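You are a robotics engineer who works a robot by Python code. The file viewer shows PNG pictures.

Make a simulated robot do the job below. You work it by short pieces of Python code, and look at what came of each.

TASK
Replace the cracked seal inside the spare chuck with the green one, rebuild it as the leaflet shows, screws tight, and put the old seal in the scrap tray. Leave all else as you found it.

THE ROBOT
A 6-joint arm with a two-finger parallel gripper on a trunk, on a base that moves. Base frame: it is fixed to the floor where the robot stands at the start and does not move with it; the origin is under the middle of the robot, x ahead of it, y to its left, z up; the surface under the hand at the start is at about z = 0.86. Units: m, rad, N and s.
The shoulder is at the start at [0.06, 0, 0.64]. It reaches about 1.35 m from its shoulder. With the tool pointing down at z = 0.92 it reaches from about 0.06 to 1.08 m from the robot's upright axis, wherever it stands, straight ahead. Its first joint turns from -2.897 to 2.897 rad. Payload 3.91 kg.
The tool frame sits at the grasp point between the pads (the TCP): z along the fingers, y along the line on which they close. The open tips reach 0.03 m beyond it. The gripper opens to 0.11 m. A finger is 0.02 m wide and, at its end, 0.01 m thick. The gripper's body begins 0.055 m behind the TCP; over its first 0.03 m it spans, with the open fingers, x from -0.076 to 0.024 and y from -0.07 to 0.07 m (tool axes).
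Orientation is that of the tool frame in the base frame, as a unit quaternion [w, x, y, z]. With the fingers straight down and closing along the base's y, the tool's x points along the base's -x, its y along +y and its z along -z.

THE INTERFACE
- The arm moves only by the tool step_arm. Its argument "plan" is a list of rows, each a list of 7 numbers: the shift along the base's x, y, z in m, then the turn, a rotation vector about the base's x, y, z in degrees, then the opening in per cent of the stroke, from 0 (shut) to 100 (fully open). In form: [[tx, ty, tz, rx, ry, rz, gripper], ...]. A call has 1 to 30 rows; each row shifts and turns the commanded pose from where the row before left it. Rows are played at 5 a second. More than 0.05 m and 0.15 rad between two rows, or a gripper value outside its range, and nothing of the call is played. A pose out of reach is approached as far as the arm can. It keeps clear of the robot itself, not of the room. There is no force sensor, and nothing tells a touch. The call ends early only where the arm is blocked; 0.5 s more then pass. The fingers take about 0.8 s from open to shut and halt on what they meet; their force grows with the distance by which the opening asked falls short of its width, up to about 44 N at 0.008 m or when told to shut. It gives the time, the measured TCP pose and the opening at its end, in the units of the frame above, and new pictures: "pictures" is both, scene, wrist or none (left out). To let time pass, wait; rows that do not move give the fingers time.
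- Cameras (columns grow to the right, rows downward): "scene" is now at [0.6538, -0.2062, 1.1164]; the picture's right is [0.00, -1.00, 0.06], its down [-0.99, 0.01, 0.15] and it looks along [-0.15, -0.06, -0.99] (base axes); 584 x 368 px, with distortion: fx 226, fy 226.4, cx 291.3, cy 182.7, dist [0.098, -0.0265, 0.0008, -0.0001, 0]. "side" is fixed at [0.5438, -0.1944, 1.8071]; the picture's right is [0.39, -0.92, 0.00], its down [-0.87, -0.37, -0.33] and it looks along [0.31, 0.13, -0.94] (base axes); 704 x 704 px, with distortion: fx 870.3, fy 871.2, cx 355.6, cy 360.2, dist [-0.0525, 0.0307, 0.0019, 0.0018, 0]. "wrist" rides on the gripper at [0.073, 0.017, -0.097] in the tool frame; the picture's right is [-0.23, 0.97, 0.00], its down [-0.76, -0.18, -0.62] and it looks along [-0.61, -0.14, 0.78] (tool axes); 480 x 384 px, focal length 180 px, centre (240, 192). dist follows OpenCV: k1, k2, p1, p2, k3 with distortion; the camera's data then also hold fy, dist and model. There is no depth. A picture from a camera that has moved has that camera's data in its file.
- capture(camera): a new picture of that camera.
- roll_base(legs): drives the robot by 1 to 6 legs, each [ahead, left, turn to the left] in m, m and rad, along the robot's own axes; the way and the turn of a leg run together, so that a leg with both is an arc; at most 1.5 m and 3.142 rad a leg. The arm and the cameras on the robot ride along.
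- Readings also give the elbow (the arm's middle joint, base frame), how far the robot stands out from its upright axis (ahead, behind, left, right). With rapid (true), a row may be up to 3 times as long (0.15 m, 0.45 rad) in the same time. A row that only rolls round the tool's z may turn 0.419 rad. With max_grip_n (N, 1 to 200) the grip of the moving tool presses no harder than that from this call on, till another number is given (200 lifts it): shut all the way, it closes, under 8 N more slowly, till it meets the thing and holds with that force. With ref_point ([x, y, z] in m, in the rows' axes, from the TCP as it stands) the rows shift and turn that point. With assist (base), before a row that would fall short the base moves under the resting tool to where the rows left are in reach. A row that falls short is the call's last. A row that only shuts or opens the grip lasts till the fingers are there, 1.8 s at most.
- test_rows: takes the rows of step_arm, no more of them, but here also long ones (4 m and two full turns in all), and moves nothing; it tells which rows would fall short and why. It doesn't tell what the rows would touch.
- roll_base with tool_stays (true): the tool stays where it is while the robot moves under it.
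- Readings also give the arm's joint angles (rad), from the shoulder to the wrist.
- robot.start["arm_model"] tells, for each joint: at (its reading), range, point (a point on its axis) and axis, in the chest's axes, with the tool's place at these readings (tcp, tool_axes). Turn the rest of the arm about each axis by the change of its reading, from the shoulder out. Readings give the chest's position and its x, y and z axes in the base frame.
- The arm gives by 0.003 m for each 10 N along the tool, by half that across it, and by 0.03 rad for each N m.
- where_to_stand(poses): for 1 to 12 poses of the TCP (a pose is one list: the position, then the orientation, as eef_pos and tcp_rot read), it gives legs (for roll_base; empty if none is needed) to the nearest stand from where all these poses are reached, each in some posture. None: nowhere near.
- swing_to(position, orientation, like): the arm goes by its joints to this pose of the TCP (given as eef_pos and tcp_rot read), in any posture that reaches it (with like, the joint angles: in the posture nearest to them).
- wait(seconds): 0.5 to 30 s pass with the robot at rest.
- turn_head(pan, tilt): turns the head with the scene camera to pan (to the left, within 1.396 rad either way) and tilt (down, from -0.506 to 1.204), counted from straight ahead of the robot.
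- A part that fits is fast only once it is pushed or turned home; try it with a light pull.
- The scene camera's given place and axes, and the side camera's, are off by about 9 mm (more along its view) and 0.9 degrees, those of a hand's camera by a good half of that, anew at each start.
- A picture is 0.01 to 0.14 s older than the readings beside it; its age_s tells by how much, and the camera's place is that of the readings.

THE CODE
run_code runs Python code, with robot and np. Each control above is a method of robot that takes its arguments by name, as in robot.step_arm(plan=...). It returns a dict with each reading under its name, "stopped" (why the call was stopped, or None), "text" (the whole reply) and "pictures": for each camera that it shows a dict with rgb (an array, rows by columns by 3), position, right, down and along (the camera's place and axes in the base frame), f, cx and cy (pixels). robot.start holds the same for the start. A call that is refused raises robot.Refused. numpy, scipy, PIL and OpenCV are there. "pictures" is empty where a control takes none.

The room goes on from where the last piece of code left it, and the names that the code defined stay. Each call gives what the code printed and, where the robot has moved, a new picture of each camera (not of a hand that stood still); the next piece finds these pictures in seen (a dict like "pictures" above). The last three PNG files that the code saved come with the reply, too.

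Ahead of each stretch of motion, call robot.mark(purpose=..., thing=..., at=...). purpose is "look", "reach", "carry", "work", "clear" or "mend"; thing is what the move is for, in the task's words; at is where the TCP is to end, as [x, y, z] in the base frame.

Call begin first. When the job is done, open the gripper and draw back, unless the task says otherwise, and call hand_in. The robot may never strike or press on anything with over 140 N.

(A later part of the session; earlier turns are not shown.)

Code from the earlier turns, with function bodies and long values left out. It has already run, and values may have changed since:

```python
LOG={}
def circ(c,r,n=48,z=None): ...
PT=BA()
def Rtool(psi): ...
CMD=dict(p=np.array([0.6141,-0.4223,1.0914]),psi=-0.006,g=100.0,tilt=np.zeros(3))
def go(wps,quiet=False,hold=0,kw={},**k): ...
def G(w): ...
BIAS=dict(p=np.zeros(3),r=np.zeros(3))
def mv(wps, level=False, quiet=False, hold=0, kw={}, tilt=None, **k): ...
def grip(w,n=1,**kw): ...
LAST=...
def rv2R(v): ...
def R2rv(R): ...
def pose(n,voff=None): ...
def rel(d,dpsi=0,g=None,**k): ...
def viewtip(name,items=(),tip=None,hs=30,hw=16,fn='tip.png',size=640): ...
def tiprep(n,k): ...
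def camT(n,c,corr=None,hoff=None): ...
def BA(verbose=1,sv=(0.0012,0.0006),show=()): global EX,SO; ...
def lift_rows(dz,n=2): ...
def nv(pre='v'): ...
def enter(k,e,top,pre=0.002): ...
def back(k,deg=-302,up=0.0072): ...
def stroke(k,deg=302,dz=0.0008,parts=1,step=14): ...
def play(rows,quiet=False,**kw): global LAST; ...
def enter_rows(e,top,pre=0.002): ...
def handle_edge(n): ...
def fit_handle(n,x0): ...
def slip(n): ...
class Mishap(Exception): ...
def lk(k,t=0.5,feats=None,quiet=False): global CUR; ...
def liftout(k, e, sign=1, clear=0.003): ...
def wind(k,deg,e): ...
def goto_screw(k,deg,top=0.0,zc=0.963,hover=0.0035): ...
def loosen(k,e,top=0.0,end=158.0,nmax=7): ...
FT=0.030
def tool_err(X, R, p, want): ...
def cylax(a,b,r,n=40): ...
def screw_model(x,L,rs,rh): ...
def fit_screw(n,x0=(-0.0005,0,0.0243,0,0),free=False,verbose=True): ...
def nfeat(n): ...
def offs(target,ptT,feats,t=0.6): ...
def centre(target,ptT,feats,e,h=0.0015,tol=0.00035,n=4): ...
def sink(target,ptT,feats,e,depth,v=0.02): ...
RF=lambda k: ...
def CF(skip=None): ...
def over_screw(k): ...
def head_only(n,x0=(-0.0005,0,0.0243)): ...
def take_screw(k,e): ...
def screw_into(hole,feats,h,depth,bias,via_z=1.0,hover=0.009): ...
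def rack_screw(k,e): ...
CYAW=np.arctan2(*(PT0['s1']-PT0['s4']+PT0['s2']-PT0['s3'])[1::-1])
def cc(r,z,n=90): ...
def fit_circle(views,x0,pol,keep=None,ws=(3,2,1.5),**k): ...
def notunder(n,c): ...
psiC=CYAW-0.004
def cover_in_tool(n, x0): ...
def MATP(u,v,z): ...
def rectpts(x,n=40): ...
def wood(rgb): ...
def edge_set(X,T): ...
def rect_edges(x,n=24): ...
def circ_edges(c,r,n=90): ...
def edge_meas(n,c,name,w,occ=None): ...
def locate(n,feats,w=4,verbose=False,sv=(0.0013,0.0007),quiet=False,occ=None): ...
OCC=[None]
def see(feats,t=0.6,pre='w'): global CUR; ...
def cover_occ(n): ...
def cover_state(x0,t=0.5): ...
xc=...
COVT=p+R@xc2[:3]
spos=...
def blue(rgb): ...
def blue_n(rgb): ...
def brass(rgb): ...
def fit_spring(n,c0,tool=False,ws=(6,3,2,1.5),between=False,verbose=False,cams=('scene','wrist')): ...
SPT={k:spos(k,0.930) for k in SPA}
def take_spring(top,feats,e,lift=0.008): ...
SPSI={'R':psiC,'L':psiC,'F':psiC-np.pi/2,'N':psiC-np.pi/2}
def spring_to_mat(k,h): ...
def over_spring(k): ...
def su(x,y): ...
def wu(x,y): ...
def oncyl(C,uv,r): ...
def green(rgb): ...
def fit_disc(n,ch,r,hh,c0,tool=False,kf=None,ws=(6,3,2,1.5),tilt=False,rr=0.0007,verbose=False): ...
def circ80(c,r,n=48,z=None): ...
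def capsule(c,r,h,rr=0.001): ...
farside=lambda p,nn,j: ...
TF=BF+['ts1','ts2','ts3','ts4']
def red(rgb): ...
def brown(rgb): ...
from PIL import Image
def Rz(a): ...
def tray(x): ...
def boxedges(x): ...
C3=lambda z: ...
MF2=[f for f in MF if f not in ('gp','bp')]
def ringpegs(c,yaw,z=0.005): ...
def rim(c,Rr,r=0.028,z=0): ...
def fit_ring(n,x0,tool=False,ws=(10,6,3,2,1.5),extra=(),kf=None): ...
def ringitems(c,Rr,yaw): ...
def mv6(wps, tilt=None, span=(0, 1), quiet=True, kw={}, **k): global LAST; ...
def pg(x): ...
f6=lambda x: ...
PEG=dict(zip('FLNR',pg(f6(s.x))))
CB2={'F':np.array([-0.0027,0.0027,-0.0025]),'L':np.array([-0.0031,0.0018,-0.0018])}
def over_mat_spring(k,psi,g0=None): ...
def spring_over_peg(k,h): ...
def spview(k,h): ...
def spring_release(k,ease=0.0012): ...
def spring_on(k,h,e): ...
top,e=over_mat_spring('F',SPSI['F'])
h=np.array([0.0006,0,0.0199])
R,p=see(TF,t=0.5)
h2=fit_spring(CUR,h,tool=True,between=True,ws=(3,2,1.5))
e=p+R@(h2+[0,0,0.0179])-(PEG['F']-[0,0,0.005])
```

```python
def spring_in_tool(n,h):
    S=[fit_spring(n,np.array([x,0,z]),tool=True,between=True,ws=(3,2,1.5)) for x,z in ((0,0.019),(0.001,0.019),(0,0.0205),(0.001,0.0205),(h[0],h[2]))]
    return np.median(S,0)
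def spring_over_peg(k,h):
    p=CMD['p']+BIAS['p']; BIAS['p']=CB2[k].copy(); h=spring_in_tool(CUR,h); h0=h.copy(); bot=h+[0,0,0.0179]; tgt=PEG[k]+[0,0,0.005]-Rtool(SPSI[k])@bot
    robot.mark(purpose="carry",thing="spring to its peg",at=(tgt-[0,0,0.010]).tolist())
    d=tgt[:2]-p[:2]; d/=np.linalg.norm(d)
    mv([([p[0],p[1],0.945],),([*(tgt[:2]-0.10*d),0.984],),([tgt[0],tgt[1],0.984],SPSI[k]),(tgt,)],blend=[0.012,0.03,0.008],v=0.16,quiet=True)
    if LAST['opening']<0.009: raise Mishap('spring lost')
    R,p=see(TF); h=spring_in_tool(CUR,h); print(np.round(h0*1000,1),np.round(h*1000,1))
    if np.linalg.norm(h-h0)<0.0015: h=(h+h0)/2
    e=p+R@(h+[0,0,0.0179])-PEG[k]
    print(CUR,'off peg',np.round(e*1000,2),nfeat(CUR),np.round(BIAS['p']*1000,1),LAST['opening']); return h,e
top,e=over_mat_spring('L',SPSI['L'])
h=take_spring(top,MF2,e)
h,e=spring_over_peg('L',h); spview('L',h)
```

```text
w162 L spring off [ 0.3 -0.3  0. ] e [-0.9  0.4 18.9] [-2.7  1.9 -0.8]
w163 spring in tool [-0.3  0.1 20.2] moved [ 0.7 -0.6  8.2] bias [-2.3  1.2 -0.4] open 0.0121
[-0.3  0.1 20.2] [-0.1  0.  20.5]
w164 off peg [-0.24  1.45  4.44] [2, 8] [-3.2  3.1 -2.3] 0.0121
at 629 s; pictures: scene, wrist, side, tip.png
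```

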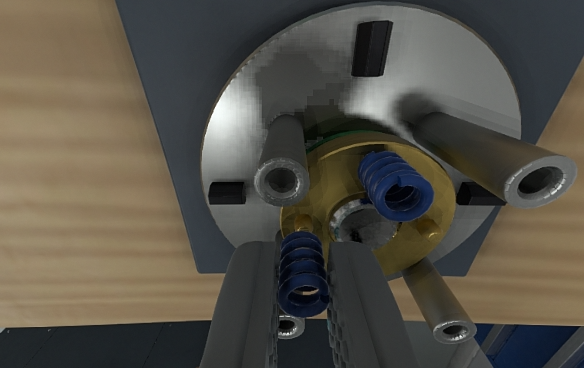

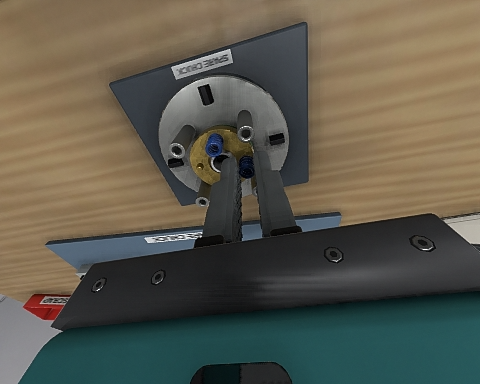

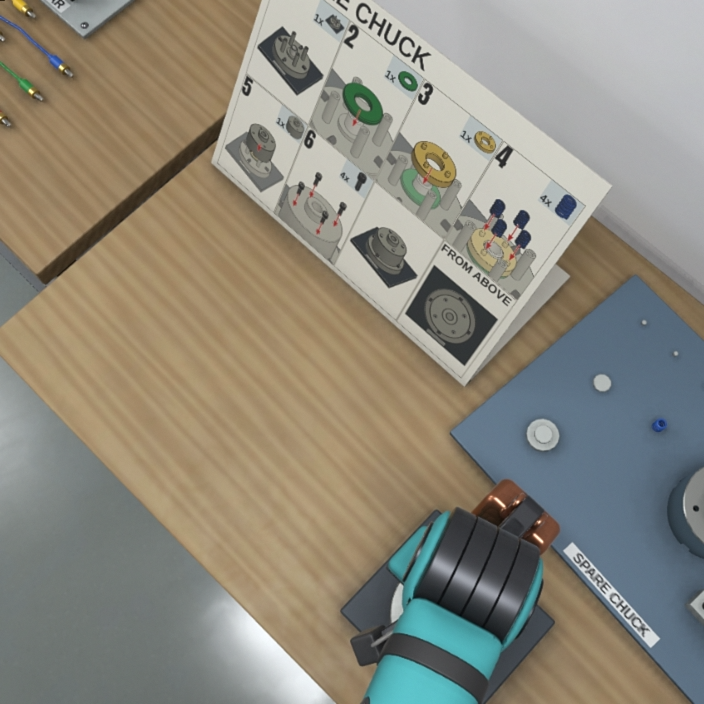

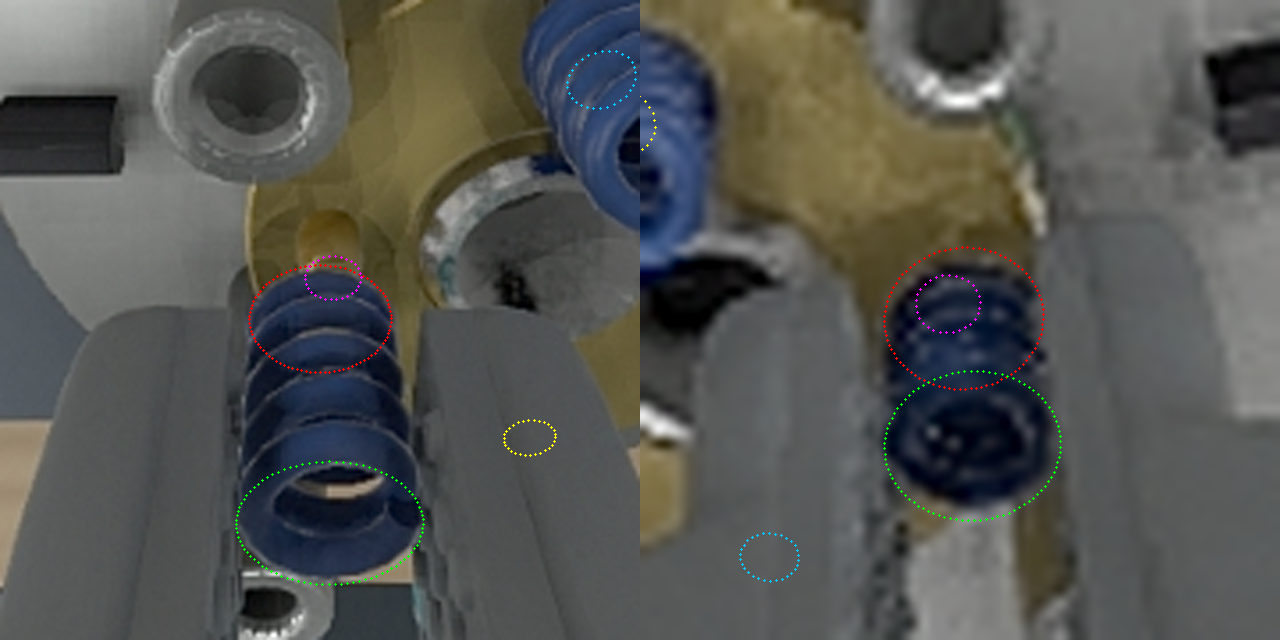

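```python
def spring_on(k,h,e):
    bot=h+[0,0,0.0179]
    if np.hypot(*e[:2])>0.0007:
        rel([-e[0]*.8,-e[1]*.8,-e[2]+0.0022],v=0.03,quiet=True); e=offs(PEG[k],bot,TF,t=0.5)
    if np.hypot(*e[:2])>0.0014: raise Mishap('off peg')
    robot.mark(purpose="work",thing="spring on to its peg",at=(pose(CUR)[1]-e-[0,0,0.005]).tolist())
    gn=0.5 if np.hypot(*e[:2])>0.0006 else 0
    go([(CMD['p']+[-e[0]*gn,-e[1]*gn,-0.001],),(CMD['p']+[-e[0]*gn,-e[1]*gn,-e[2]-0.0066],)],v=0.018,blend=0.001,quiet=True)
    R,p=see(TF,t=0.5); h2=spring_in_tool(CUR,h); e=p+R@(h2+[0,0,0.0179])-(PEG[k]-[0,0,0.005])
    print(CUR,'in tool',np.round(h2*1000,1),'off seat',np.round(e*1000,2),'bias',np.round(BIAS['p']*1000,1),LAST['opening'])
    if e[2]>0.001: raise Mishap('spring stands high')
    return h2,e
h2,e=spring_on('L',h,e)
spring_release('L')
```

```text
w165 off [ 0.31 -0.91  2.54] bias [-2.8  2.  -2. ] rot [3. 0. 4.] [1, 8] open 0.0121
w166 in tool [ 0.2  0.1 20.6] off seat [-0.36  0.09 -0.73] bias [-3.   2.3 -0.9] 0.0121
w167 L spring top off [ 0.2 -0.3 -0.2]
at 635 s; pictures: scene, wrist, side, tip.png
```

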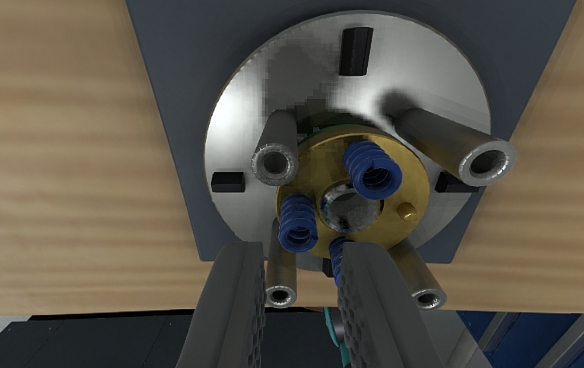

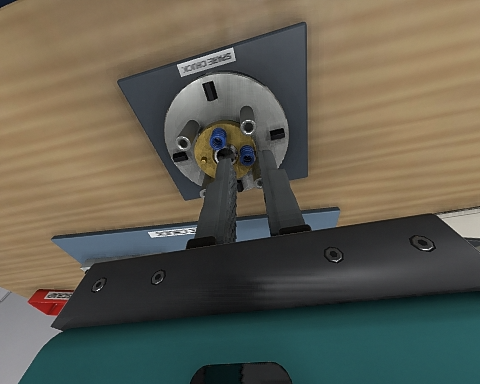

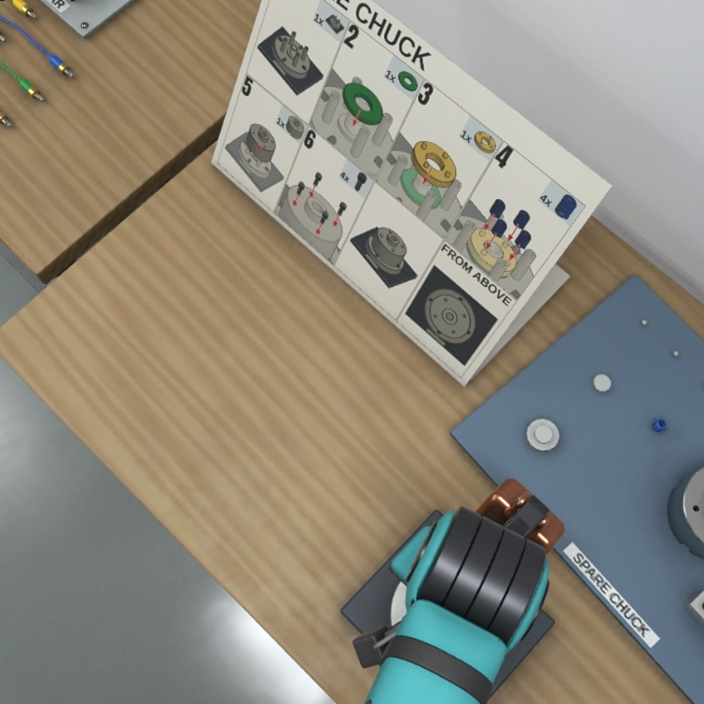

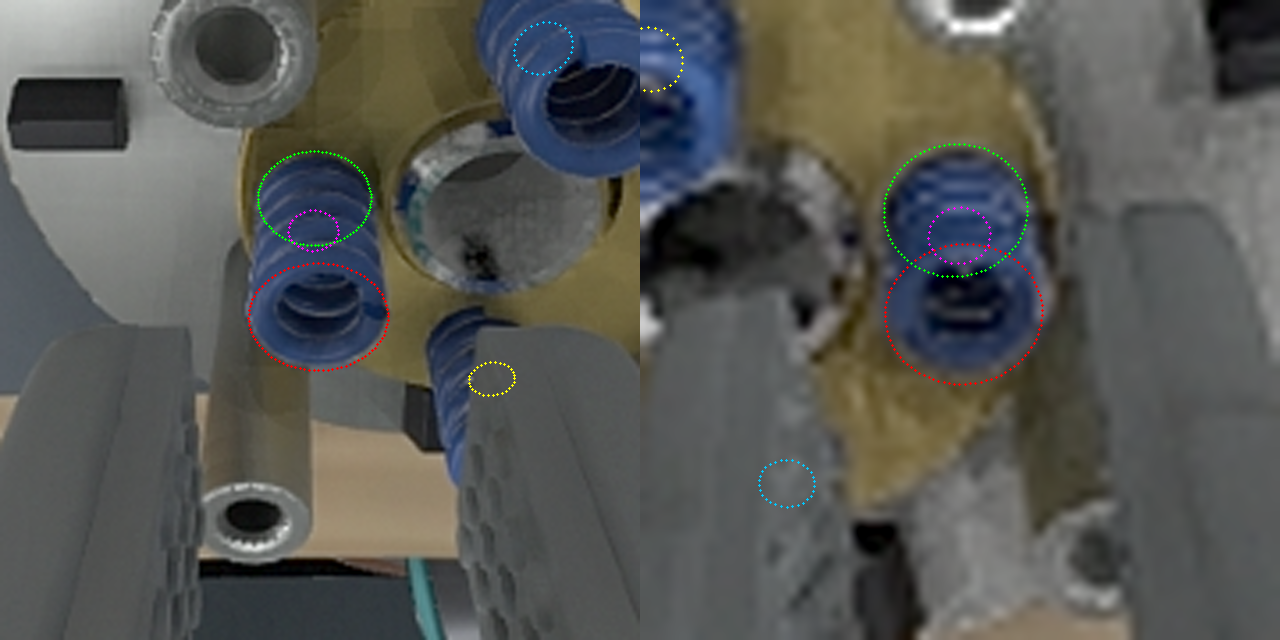

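```python
CB2['R']=np.array([-0.0029,0.0022,-0.002])
top,e=over_mat_spring('R',SPSI['R'])
h=take_spring(top,MF2,e)
h,e=spring_over_peg('R',h); spview('R',h); Image.open('tip.png').save('a.png')
h2,e=spring_on('R',h,e)
spring_release('R')
```

```text
w168 R spring off [0.1 0.1 0.8] e [ 0.4 -0.5 16.1] [-1.6  1.6 -2.9]
w169 spring in tool [-0.3  0.1 21.4] moved [-0.3  0.1  8. ] bias [-2.3  1.8 -1.4] open 0.0114
[ 0.4 -0.  19.2] [ 1.2 -0.1 20.3]
w170 off peg [-0.93 -0.22  3.89] [1, 10] [-3.4  1.9 -2.6] 0.0114
w171 off [0.35 0.6  3.  ] bias [-2.8  2.5 -1.8] rot [0. 4. 4.] [1, 9] open 0.0114
w172 in tool [ 0.1  0.1 18.9] off seat [0.23 0.2  2.12] bias [-3.4  2.5  1.1] 0.0114
Traceback (most recent call last):
  File "code124", line 5, in <module>
    h2,e=spring_on('R',h,e)
         ~~~~~~~~~^^^^^^^^^
  File "code123", line 11, in spring_on
    if e[2]>0.001: raise Mishap('spring stands high')
                   ^^^^^^^^^^^^^^^^^^^^^^^^^^^^^^^^^^
Mishap: spring stands high
at 649 s; pictures: scene, wrist, side, tip.png, a.png
```

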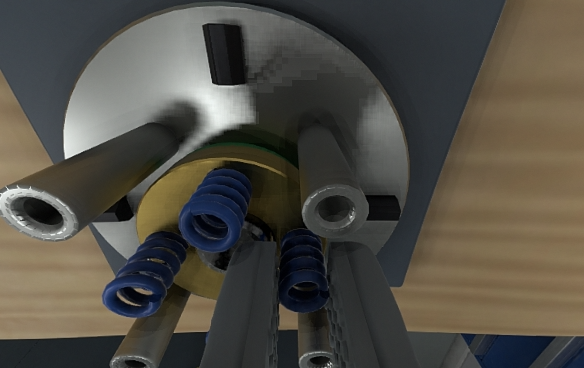

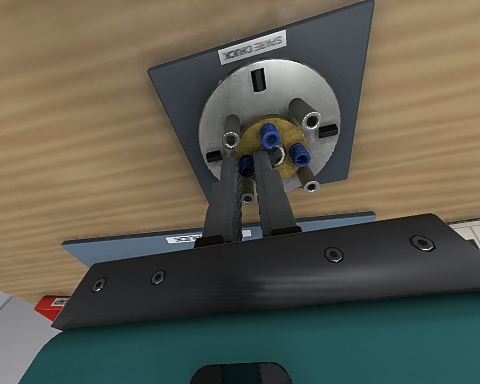

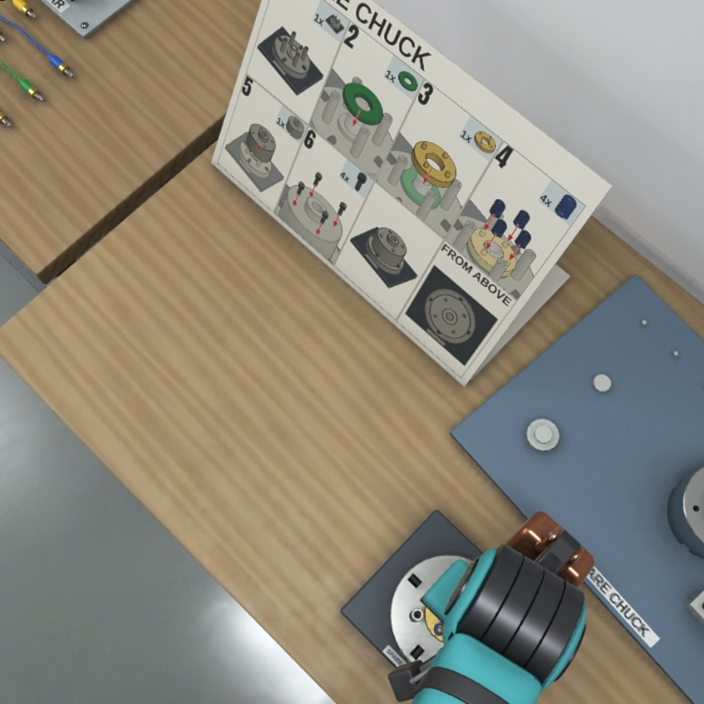

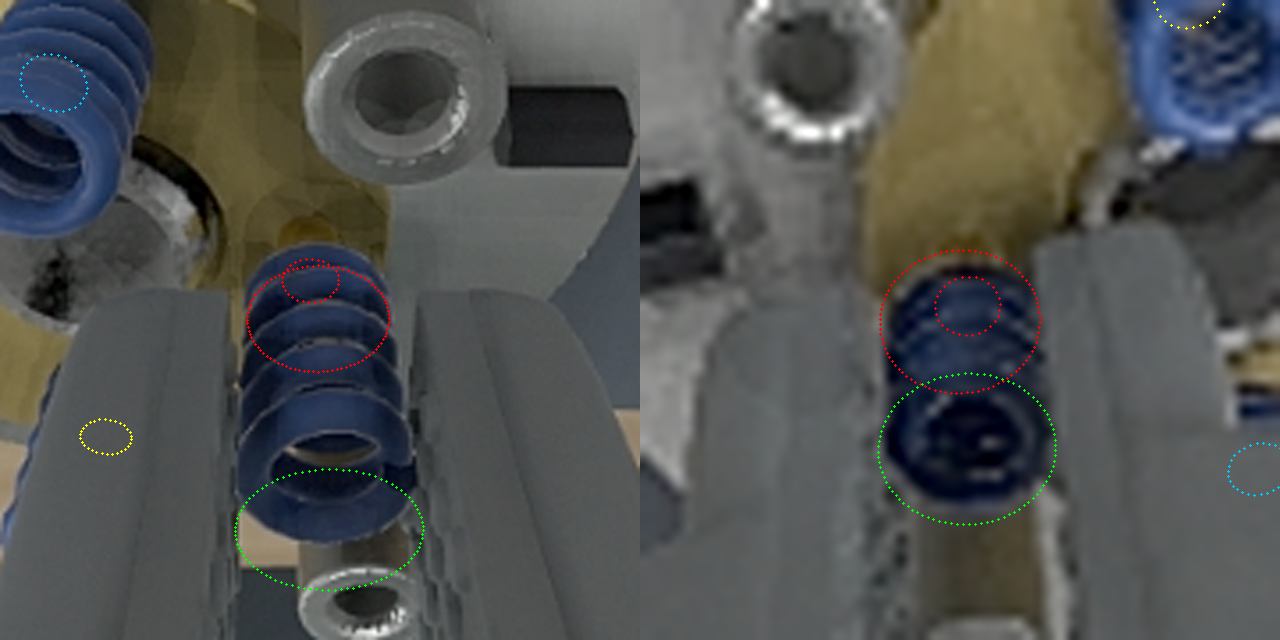

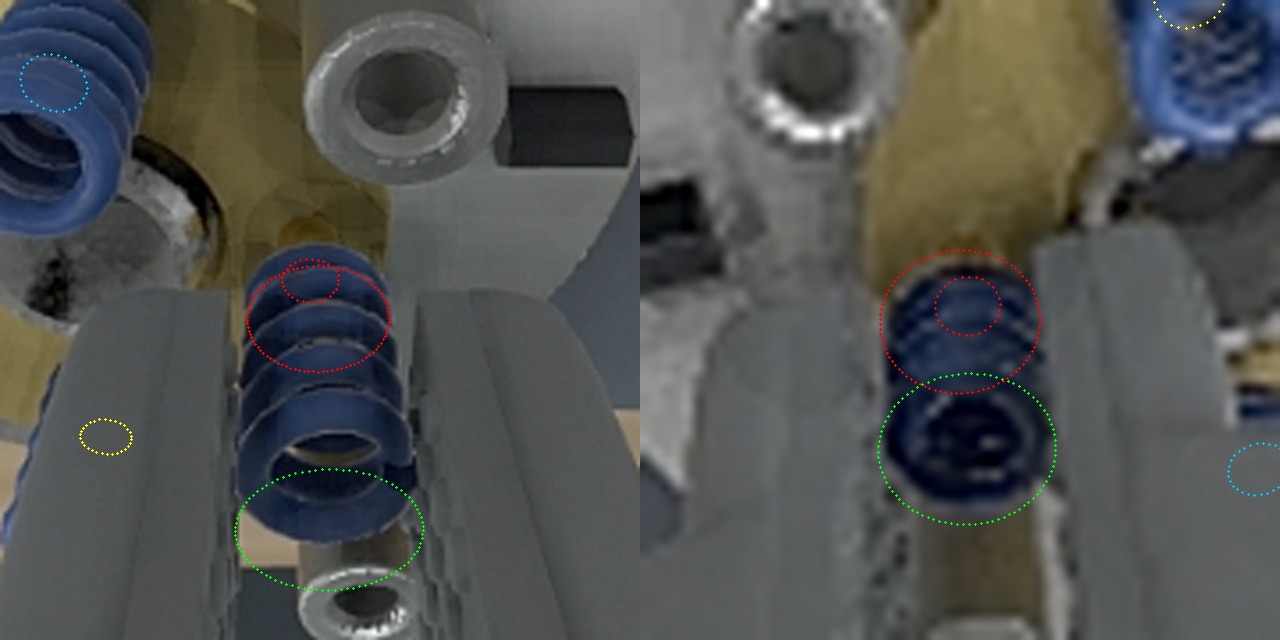

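```python
h2=fit_spring(CUR,np.array([-0.0003,0.0001,0.0214]),tool=True,between=True,ws=(3,2,1.5),verbose=True); R,p=pose(CUR)
e=p+R@(h2+[0,0,0.0179])-(PEG['R']-[0,0,0.005]); print(np.round(h2*1000,1),np.round(e*1000,2)); spview('R',h2); Image.open('tip.png').save('a.png')
if e[2]>0.001: raise Mishap('high')
spring_release('R',ease=0.0028)
for k in 'FLNR': print(k,np.round((fit_spring(CUR,SPT[k],cams=('scene',) if k in 'F' else ('scene','wrist'))-spos(k,0.93))*1000,1))
```

```text
fit [0.0001 0.0001 0.0218] med res 0.28 n 230 [196, 31]
[ 0.1  0.1 21.8] [ 0.21  0.25 -0.77]
w173 R spring top off [ 1.  -0.1 -0.5]
F [-0.  -1.3 -1.3]
L [ 0.1 -0.9 -0.7]
N [ 0.6 -0.6 -0.2]
R [ 0.7 -0.6 -0.6]
at 652 s; pictures: scene, wrist, side, a.png, tip.png
```

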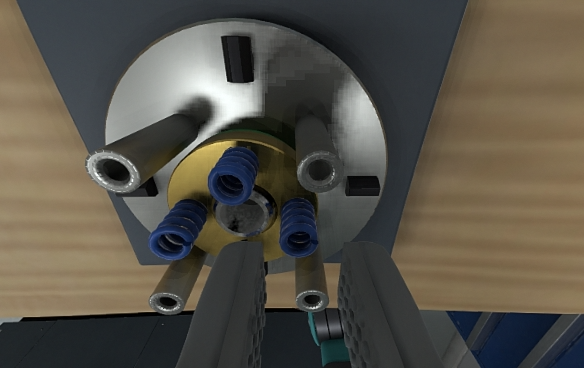

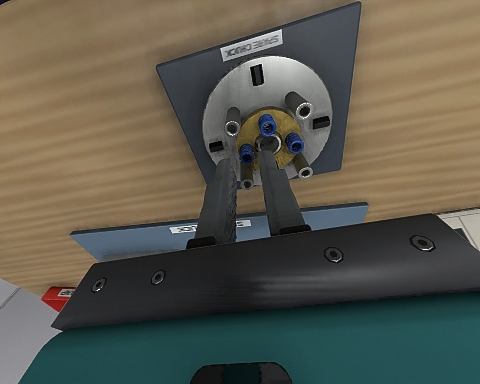

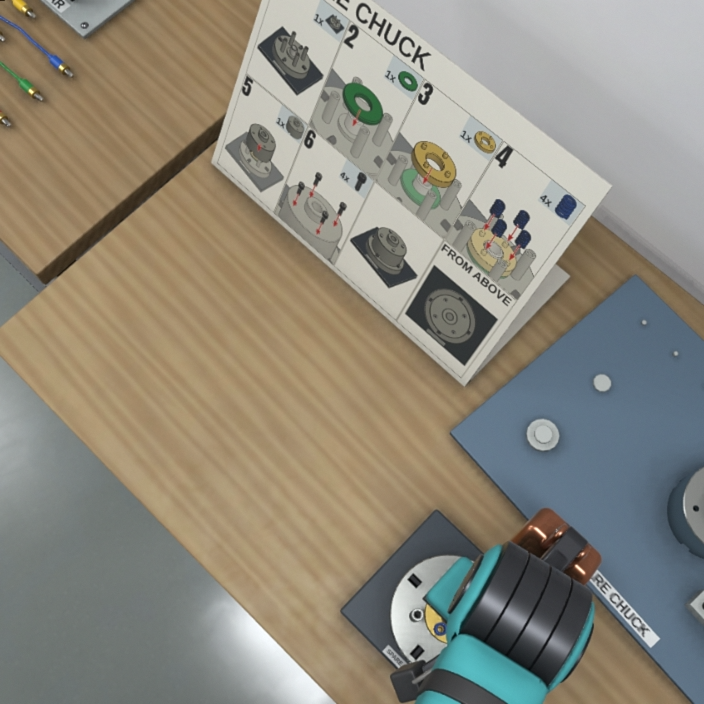

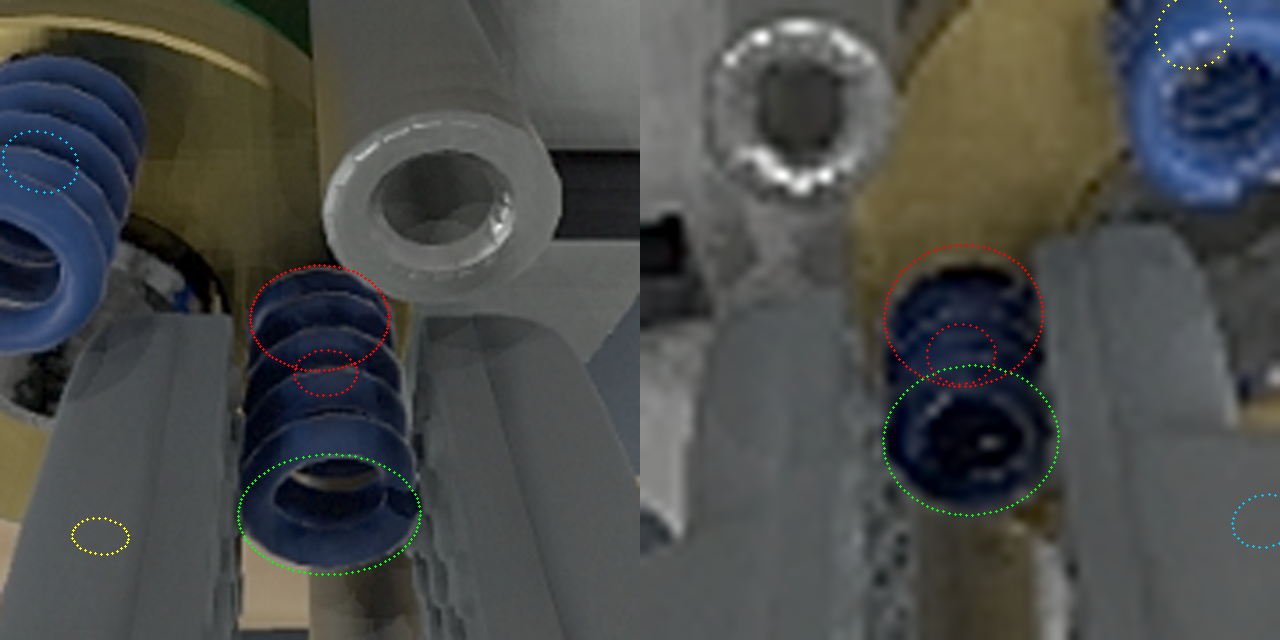

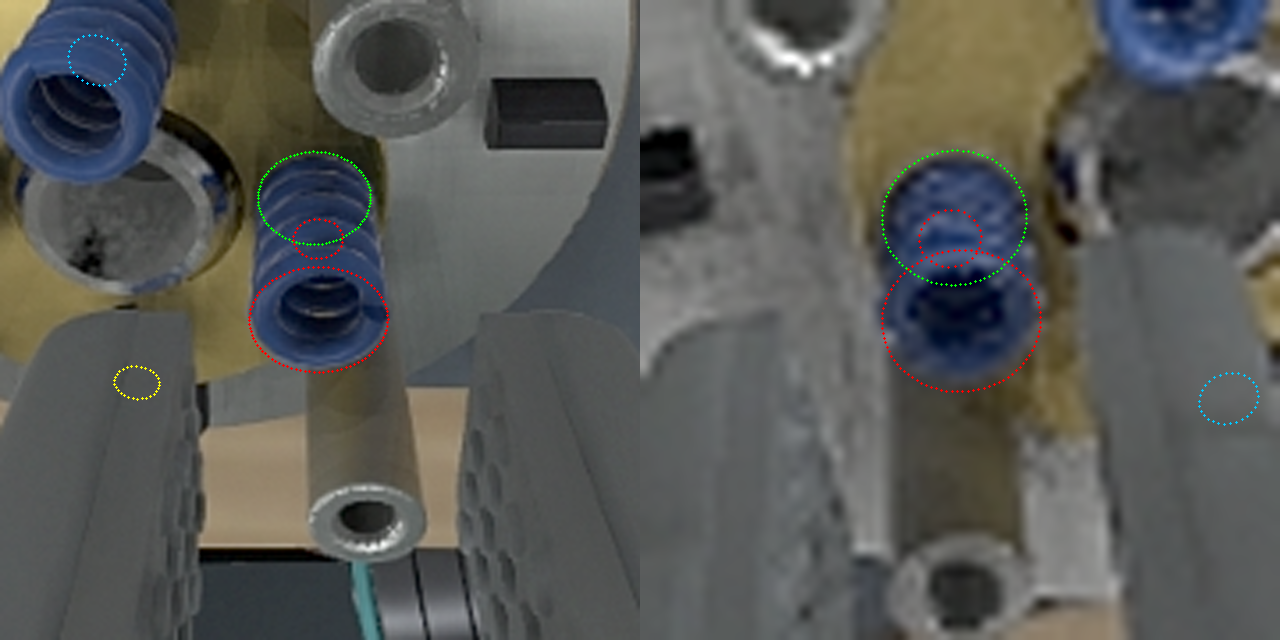

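```python
p=CMD['p']+BIAS['p']; BIAS['p']=np.array([-0.002,0.0018,-0.0015]); tgt=COVT+[0,0,0.0135+FT+0.008]
robot.mark(purpose="reach",thing="cover",at=(COVT+[0,0,0.0308]).tolist())
mv([([p[0],p[1],1.0],None,G(0.0185)),([tgt[0],tgt[1],1.005],psiC,G(0.048)),(tgt,)],blend=[0.025,0.025],quiet=True)
R,p=see(MF2); print(p,nfeat(CUR),BIAS)
x=cover_in_tool(CUR,np.r_[R.T@(COVT-p),0,0,0]); Rc=R@rv2R(x[3:]); print('top',p+R@x[:3],'yaw vs chuck deg',np.degrees(R2rv(Rc@Rtool(CYAW).T)))
HL=np.array([[0.036*np.cos(a),0.036*np.sin(a),0] for a in np.radians([45,135,225,315])])
def covitems(x):
    R,p=pose(CUR); Rc=R@rv2R(x[3:]); t=p+R@x[:3]
    return [t+circ(h,.0033)@Rc.T for h in HL]+[t+circ(np.zeros(3),.048)@Rc.T,t+circ(np.array([0,0,-0.0135]),.018)@Rc.T]
viewtip(CUR,covitems(x),tip=x[:3],hs=180,hw=80)
```

```text
[ 0.82900388 -0.49658629  0.96970092] [4, 5] {'p': array([-0.00192924,  0.00284779, -0.00275805]), 'r': array([0.00317488, 0.00478006, 0.00589819])}
cover in tool [-0.52 -1.15 50.52  0.71 -4.89  0.38] ['scene', 'scene', 'scene', 'scene', 'wrist', 'wrist', 'wrist', 'wrist'] res 0.13
top [ 0.82883947 -0.49768249  0.9191746 ] yaw vs chuck deg [0.04304717 0.02699325 0.08724699]
at 656 s; pictures: scene, wrist, side, tip.png
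```

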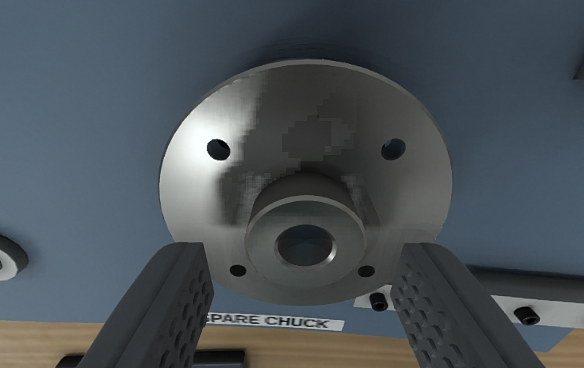

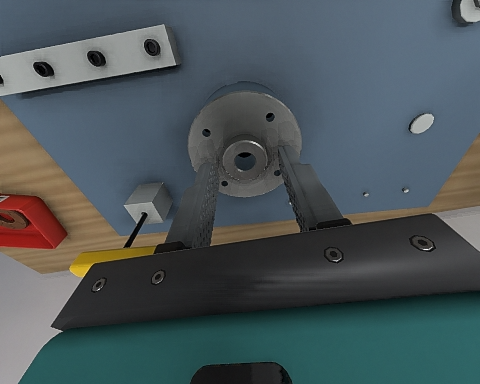

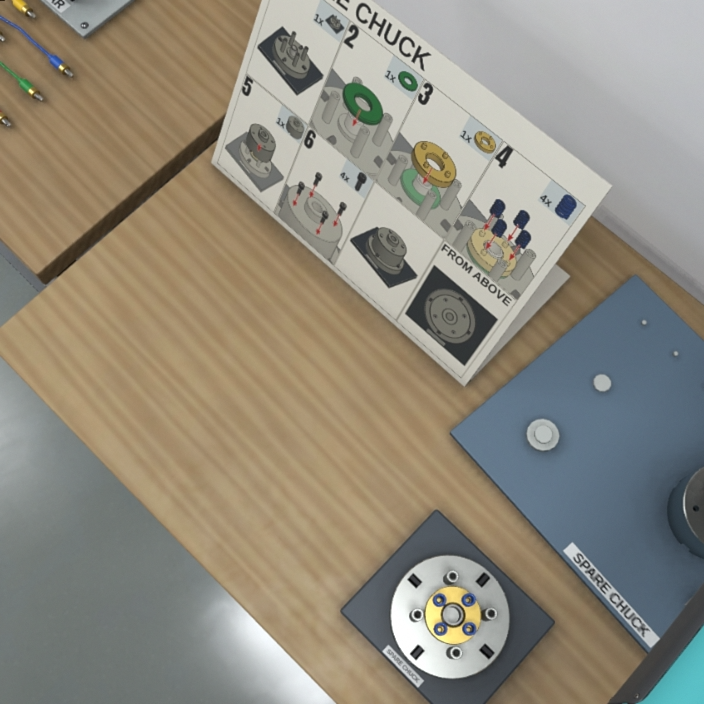

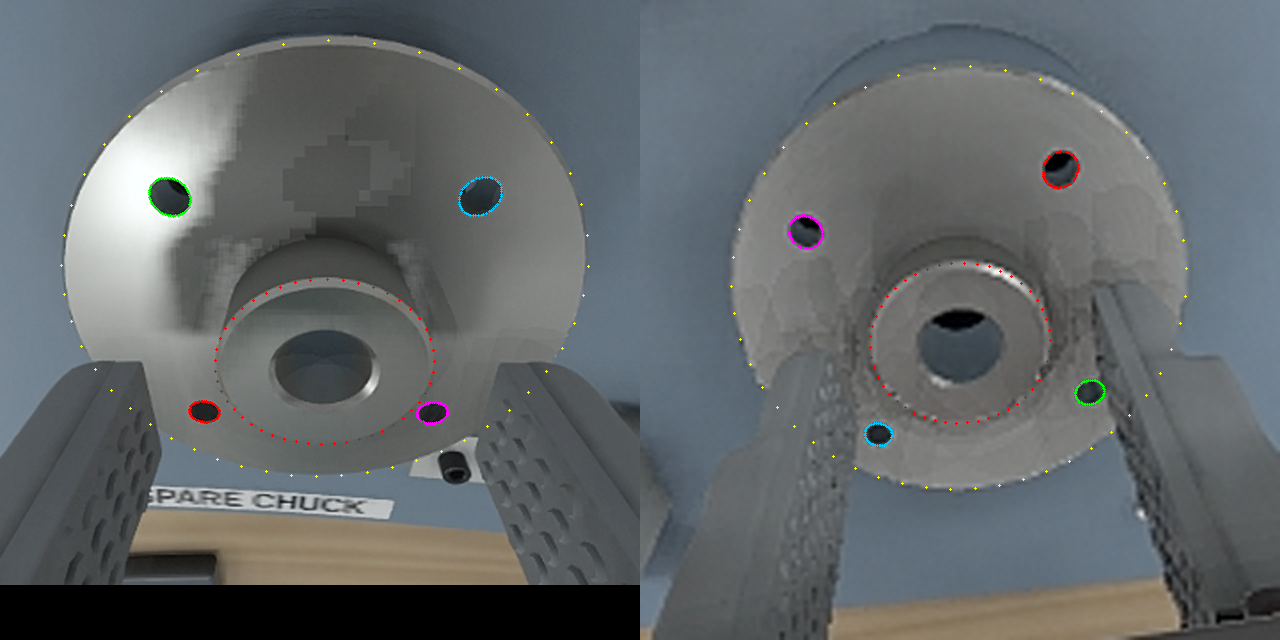

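```python
COVT=p+R@x[:3]; e=p+R@[0,0,0.0309]-COVT; print(np.round(e*1000,1)); print({k:np.round(PT[k],4) for k in ('r1','r2','r3','r4')})
rel([-e[0]*.85,-e[1]*.8,-e[2]],g=G(0.043),v=0.05,quiet=True)
R,p=see(MF2,t=0.5); x=cover_in_tool(CUR,np.r_[0,0,0.0309,x[3:]])
if np.hypot(x[0],x[1])>0.0015 or abs(x[2]-0.0309)>0.0012: raise Mishap('off')
grip(0,max_grip_n=200,quiet=True); print(LAST['opening'])
robot.mark(purpose="carry",thing="cover to the chuck",at=(PT['cv']+[0,0,0.031]).tolist())
rel([0,0,0.012],v=0.025,quiet=True)
OCC[0]=cover_occ; R,p=see(MF2,t=0.5); xc=cover_in_tool(CUR,x); print('risen',np.round((p+R@xc[:3]-COVT)*1000,1),BIAS,LAST['opening'])
```

```text
[ 0.   1.2 19.6]
{'r1': array([ 0.7315, -0.5131,  0.8875]), 'r2': array([ 0.7114, -0.5534,  0.8875]), 'r3': array([ 0.6915, -0.5937,  0.8875]), 'r4': array([ 0.6713, -0.634 ,  0.8874])}
cover in tool [ 0.19  1.46 33.73  1.32 -6.57  1.04] ['scene', 'scene', 'wrist', 'wrist', 'wrist'] res 0.10
Traceback (most recent call last):
  File "code128", line 4, in <module>
    if np.hypot(x[0],x[1])>0.0015 or abs(x[2]-0.0309)>0.0012: raise Mishap('off')
                                                              ^^^^^^^^^^^^^^^^^^^
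Mishap: off
at 657 s; pictures: scene, wrist, side
```

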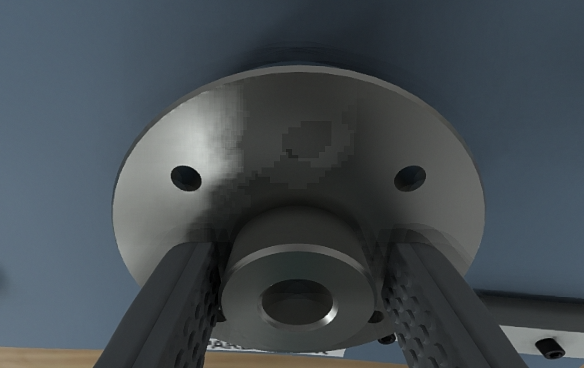

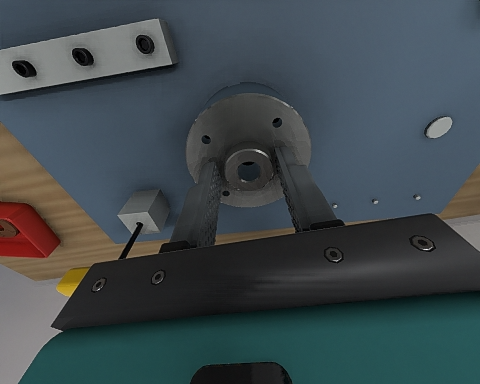

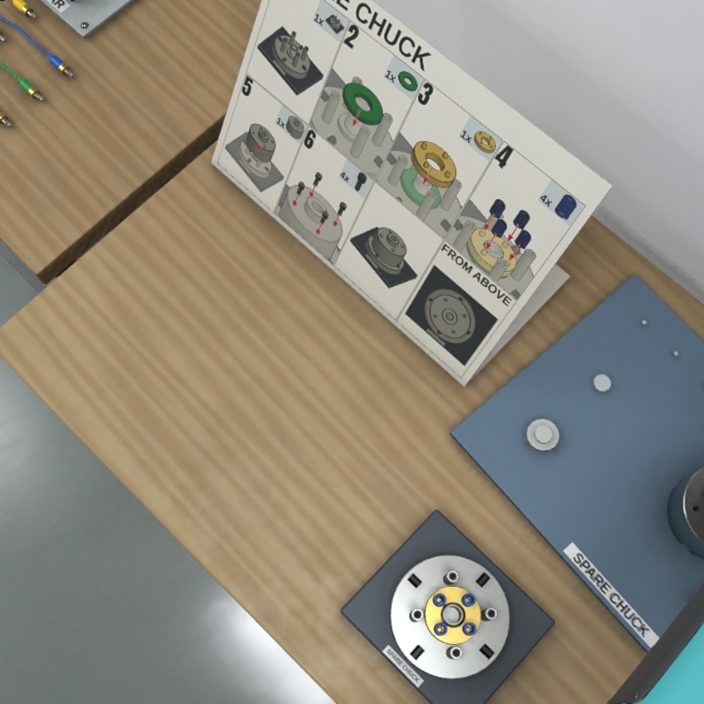

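```python
R,p=pose(CUR); d=R@(x[:3]-[0,0,0.0311]); print(np.round(d*1000,1),BIAS['p'])
rel([d[0]*.7,d[1]*.7,d[2]],v=0.03,quiet=True)
R,p=see(MF2,t=0.5); x=cover_in_tool(CUR,np.r_[0,0,0.0311,x[3:]])
if np.hypot(x[0],x[1])>0.0015 or abs(x[2]-0.0311)>0.0014: raise Mishap('off')
grip(0,max_grip_n=200,quiet=True); print(LAST['opening'])
robot.mark(purpose="carry",thing="cover to the chuck",at=(PT['cv']+[0,0,0.031]).tolist())
rel([0,0,0.012],v=0.025,quiet=True)
OCC[0]=cover_occ; R,p=see(MF2,t=0.5); xc=cover_in_tool(CUR,x); print('risen',np.round((p+R@xc[:3]-COVT)*1000,1),BIAS,LAST['opening'])
```

```text
[ 0.3  1.4 -2.6] [-2.42973238e-03  1.07717338e-03 -5.90906453e-05]
cover in tool [-2.400e-01  5.100e-01  3.063e+01  2.720e+00 -7.370e+00 -1.000e-02] ['scene', 'scene', 'wrist', 'wrist', 'wrist'] res 0.17
0.0356
cover in tool [ -0.31   0.06  30.75   2.84 -10.62  -0.37] ['scene', 'scene', 'wrist', 'wrist'] res 0.27
risen [ 0.6 -1.1 10.8] {'p': array([-0.00196214,  0.00056071, -0.00153891]), 'r': array([0.00470671, 0.0004721 , 0.0059469 ])} 0.0356
at 661 s; pictures: scene, wrist, side
```

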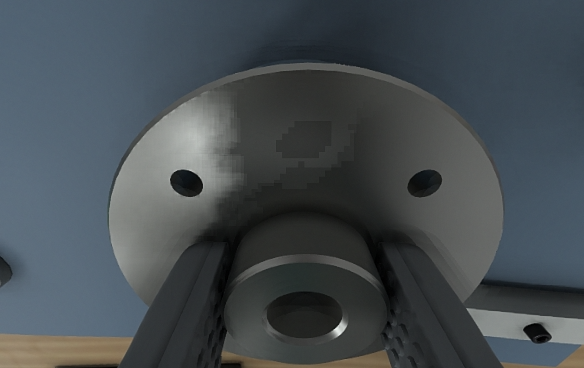

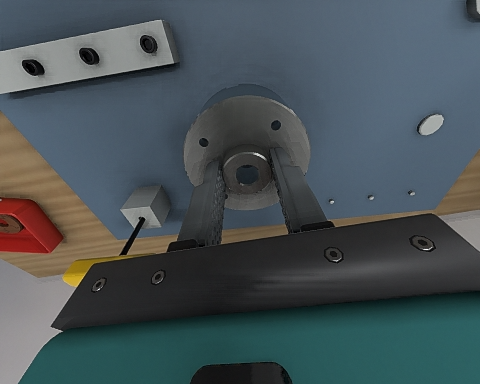

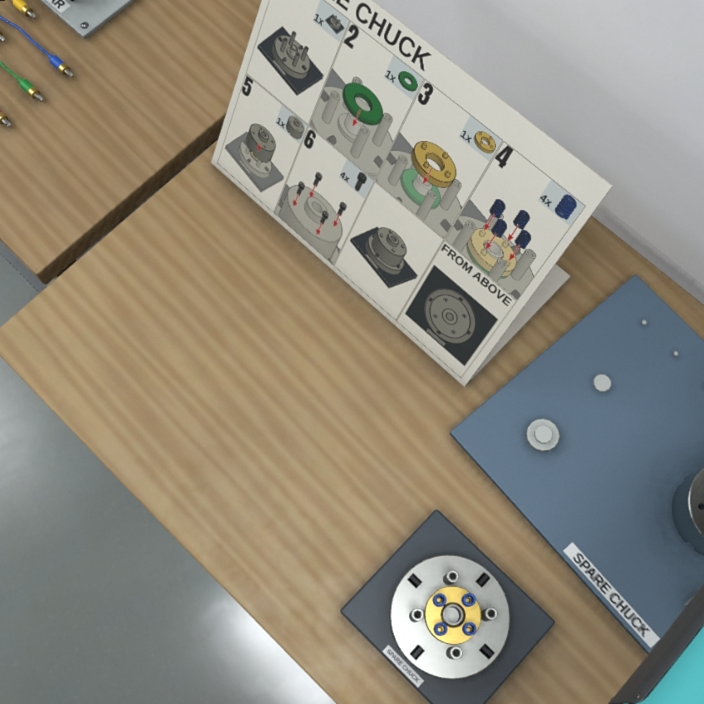

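```python
p=pose(CUR)[1]; BIAS['p']=np.array([-0.0028,0.002,-0.0025])
Rw=Rtool(psiC); top=PT['cv']+[0,0,0.047]; tgt=top-Rw@xc[:3]; d=tgt[:2]-p[:2]; d/=np.linalg.norm(d)
mv([([p[0],p[1],0.990],),([*(tgt[:2]-0.135*d),1.026],),([tgt[0],tgt[1],1.026],),(tgt,)],blend=[0.012,0.03,0.006],v=0.12,acc=0.25,quiet=True)
if LAST['opening']<0.033: raise Mishap('cover lost')
xc,et,eb=cover_state(xc); print(nfeat(CUR),LOG[CUR]['ed'])
R,p=pose(CUR); Rc=R@rv2R(xc[3:]); print('rot vs chuck mrad',np.round(R2rv(Rc@Rtool(CYAW).T)*1000,1))
```

```text
w178 top [ 0.3  1.9 48.5] bot [1.  1.7] in tool [ -0.4   0.1  30.9   2.1 -15.2  -0. ] bias [-2.5  3.8 -0.8] rot [3. 1. 6.] open 0.0356
[0, 6] {('scene', 'plate'): (13, -0.12), ('scene', 'flange'): (21, 0.2), ('wrist', 'plate'): (53, -0.1), ('wrist', 'flange'): (36, 0.51)}
rot vs chuck mrad [ -3.9 -12.2   2.4]
at 666 s; pictures: scene, wrist, side
```

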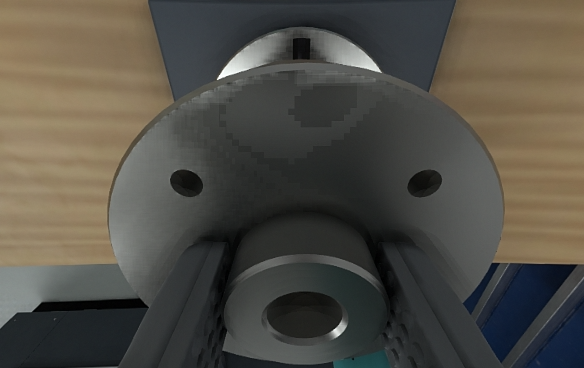

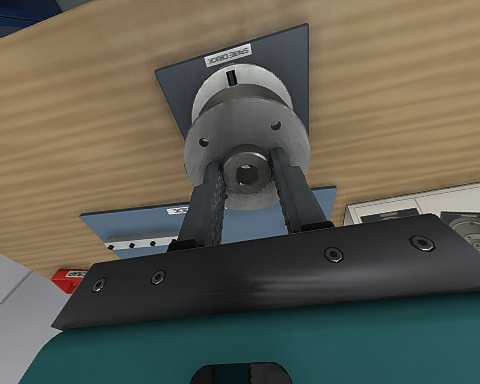

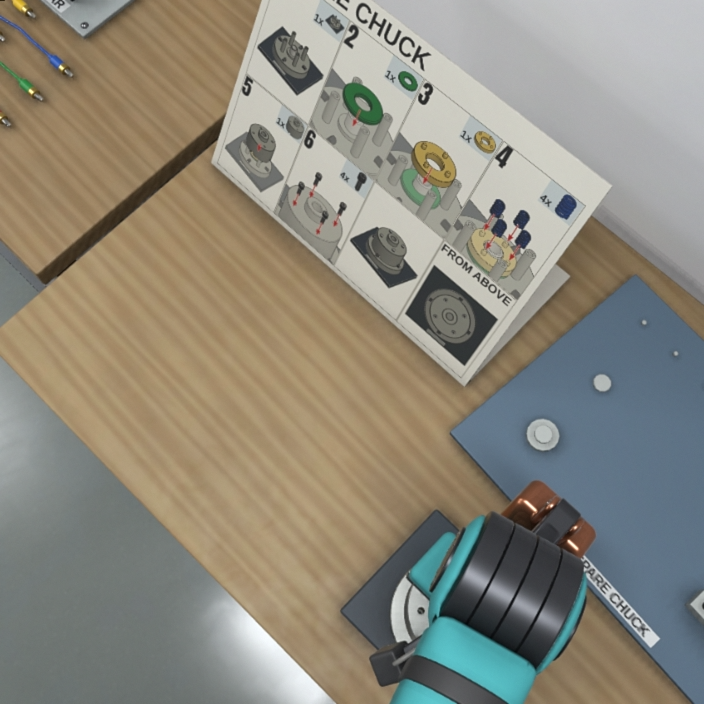

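```python
m=(et+eb)/2
rel([-m[0]*.8,-m[1]*.8,-0.0055],v=0.03,quiet=True)
xc,et,eb=cover_state(xc); m=(et+eb)/2
if np.hypot(*m[:2])>0.0013: raise Mishap('off centre')
robot.mark(purpose="work",thing="cover down over the posts",at=(PT['cv']+[0,0,0.031]).tolist())
rel([-m[0]*.4,-m[1]*.4,-0.009],v=0.015,quiet=True)
xc,et,eb=cover_state(xc)
```

```text
w179 top [-0.5 -0.4 43. ] bot [ 0.1 -0.7] in tool [ -0.4   0.1  30.8   3.6 -13.3  -0.9] bias [-2.8  2.9 -0.9] rot [3. 1. 6.] open 0.0356
w180 top [-0.8 -0.5 33.1] bot [-0.4 -0.8] in tool [ -0.3   0.1  30.8   3.7 -12.7  -0.9] bias [-3.2  2.7 -1.8] rot [3. 2. 6.] open 0.0356
at 669 s; pictures: scene, wrist, side
```

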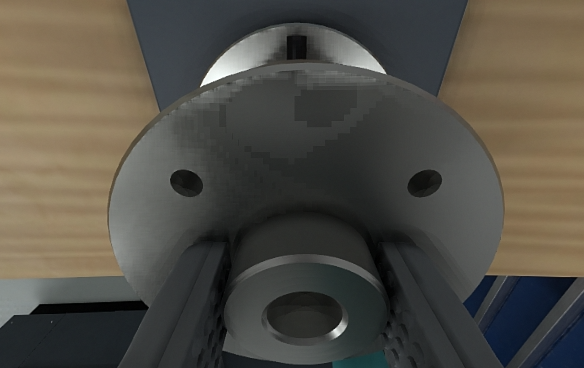

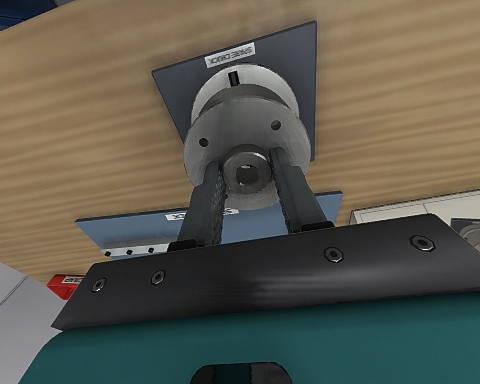

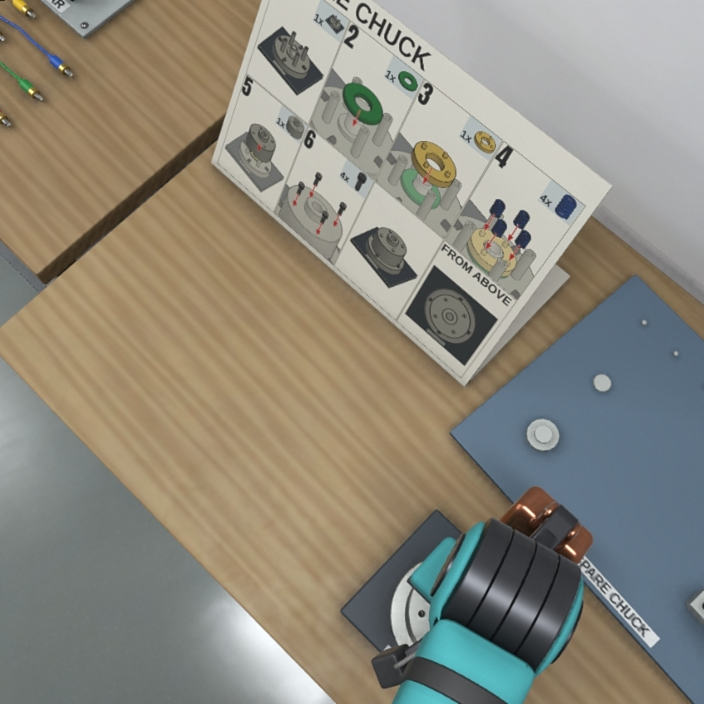

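```python
m=(et+eb)/2
rel([-m[0]*.6,-m[1]*.6,-et[2]+0.0085],v=0.025,quiet=True)
xc,et,eb=cover_state(xc); m=(et+eb)/2; R,p=pose(CUR); print('rot vs chuck mrad',np.round(R2rv(R@rv2R(xc[3:])@Rtool(CYAW).T)*1000,1))
if np.hypot(*m[:2])>0.0013 or et[2]>0.011: raise Mishap('off centre')
gn=0.5 if np.hypot(*m[:2])>0.0005 else 0
rel([-m[0]*gn,-m[1]*gn,-et[2]-0.001],v=0.012,quiet=True)
xc,et,eb=cover_state(xc)
```

```text
w181 top [ 0.7 -0.7  7.8] bot [ 1.2 -0.9] in tool [ -0.4   0.1  30.9   3.6 -12.9  -1.1] bias [-2.1  2.1 -2.5] rot [3. 1. 6.] open 0.0356
rot vs chuck mrad [-4.7 -9.9  3.2]
w182 top [-0.  -0.3 -0. ] bot [ 0.5 -0.5] in tool [ -0.4   0.1  30.9   3.6 -12.5  -1. ] bias [-2.3  2.  -1.5] rot [4. 1. 6.] open 0.0356
at 673 s; pictures: scene, wrist, side
```

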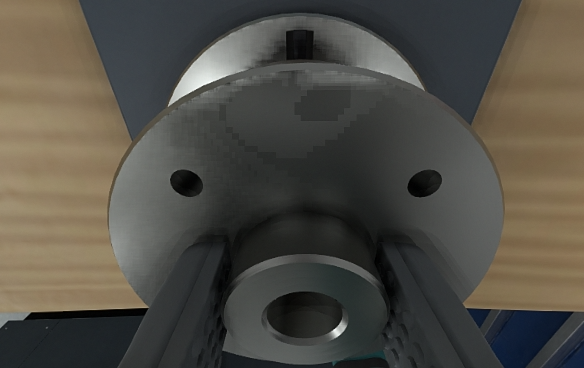

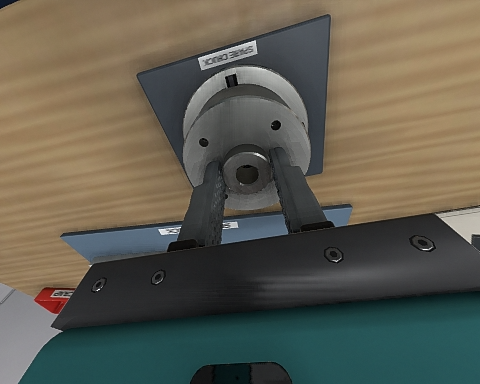

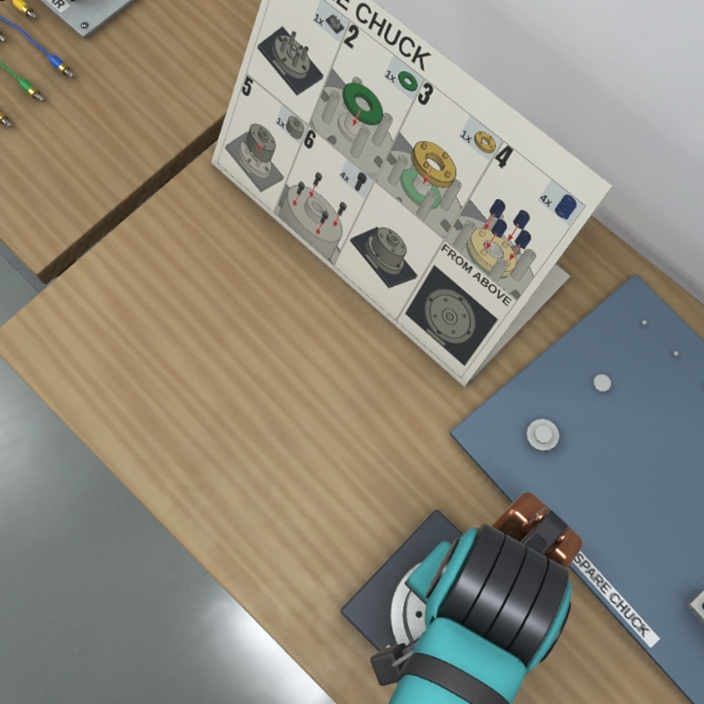

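```python
robot.mark(purpose="work",thing="press the cover home",at=(PT['cv']+[0,0,0.030]).tolist())
rel([0,0,-0.0065],v=0.012,quiet=True)
xc,et,eb=cover_state(xc)
robot.mark(purpose="work",thing="light pull on the cover",at=(PT['cv']+[0,0,0.031]).tolist())
rel([0,0,0.0065+0.001+0.0018],v=0.015,quiet=True)
xc,et,eb=cover_state(xc)
```

```text
w183 top [-0.1 -0.6 -0.8] bot [ 0.4 -0.9] in tool [ -0.3   0.1  30.8   3.3 -11.1  -0.9] bias [-2.5  1.8  4.2] rot [ 1. -1.  6.] open 0.0356
w184 top [ 0.1 -0.2  2.1] bot [ 0.6 -0.5] in tool [ -0.3   0.1  30.8   3.5 -13.1  -0.9] bias [-2.3  2.1 -2.2] rot [3. 0. 6.] open 0.0356
at 676 s; pictures: scene, wrist, side
```

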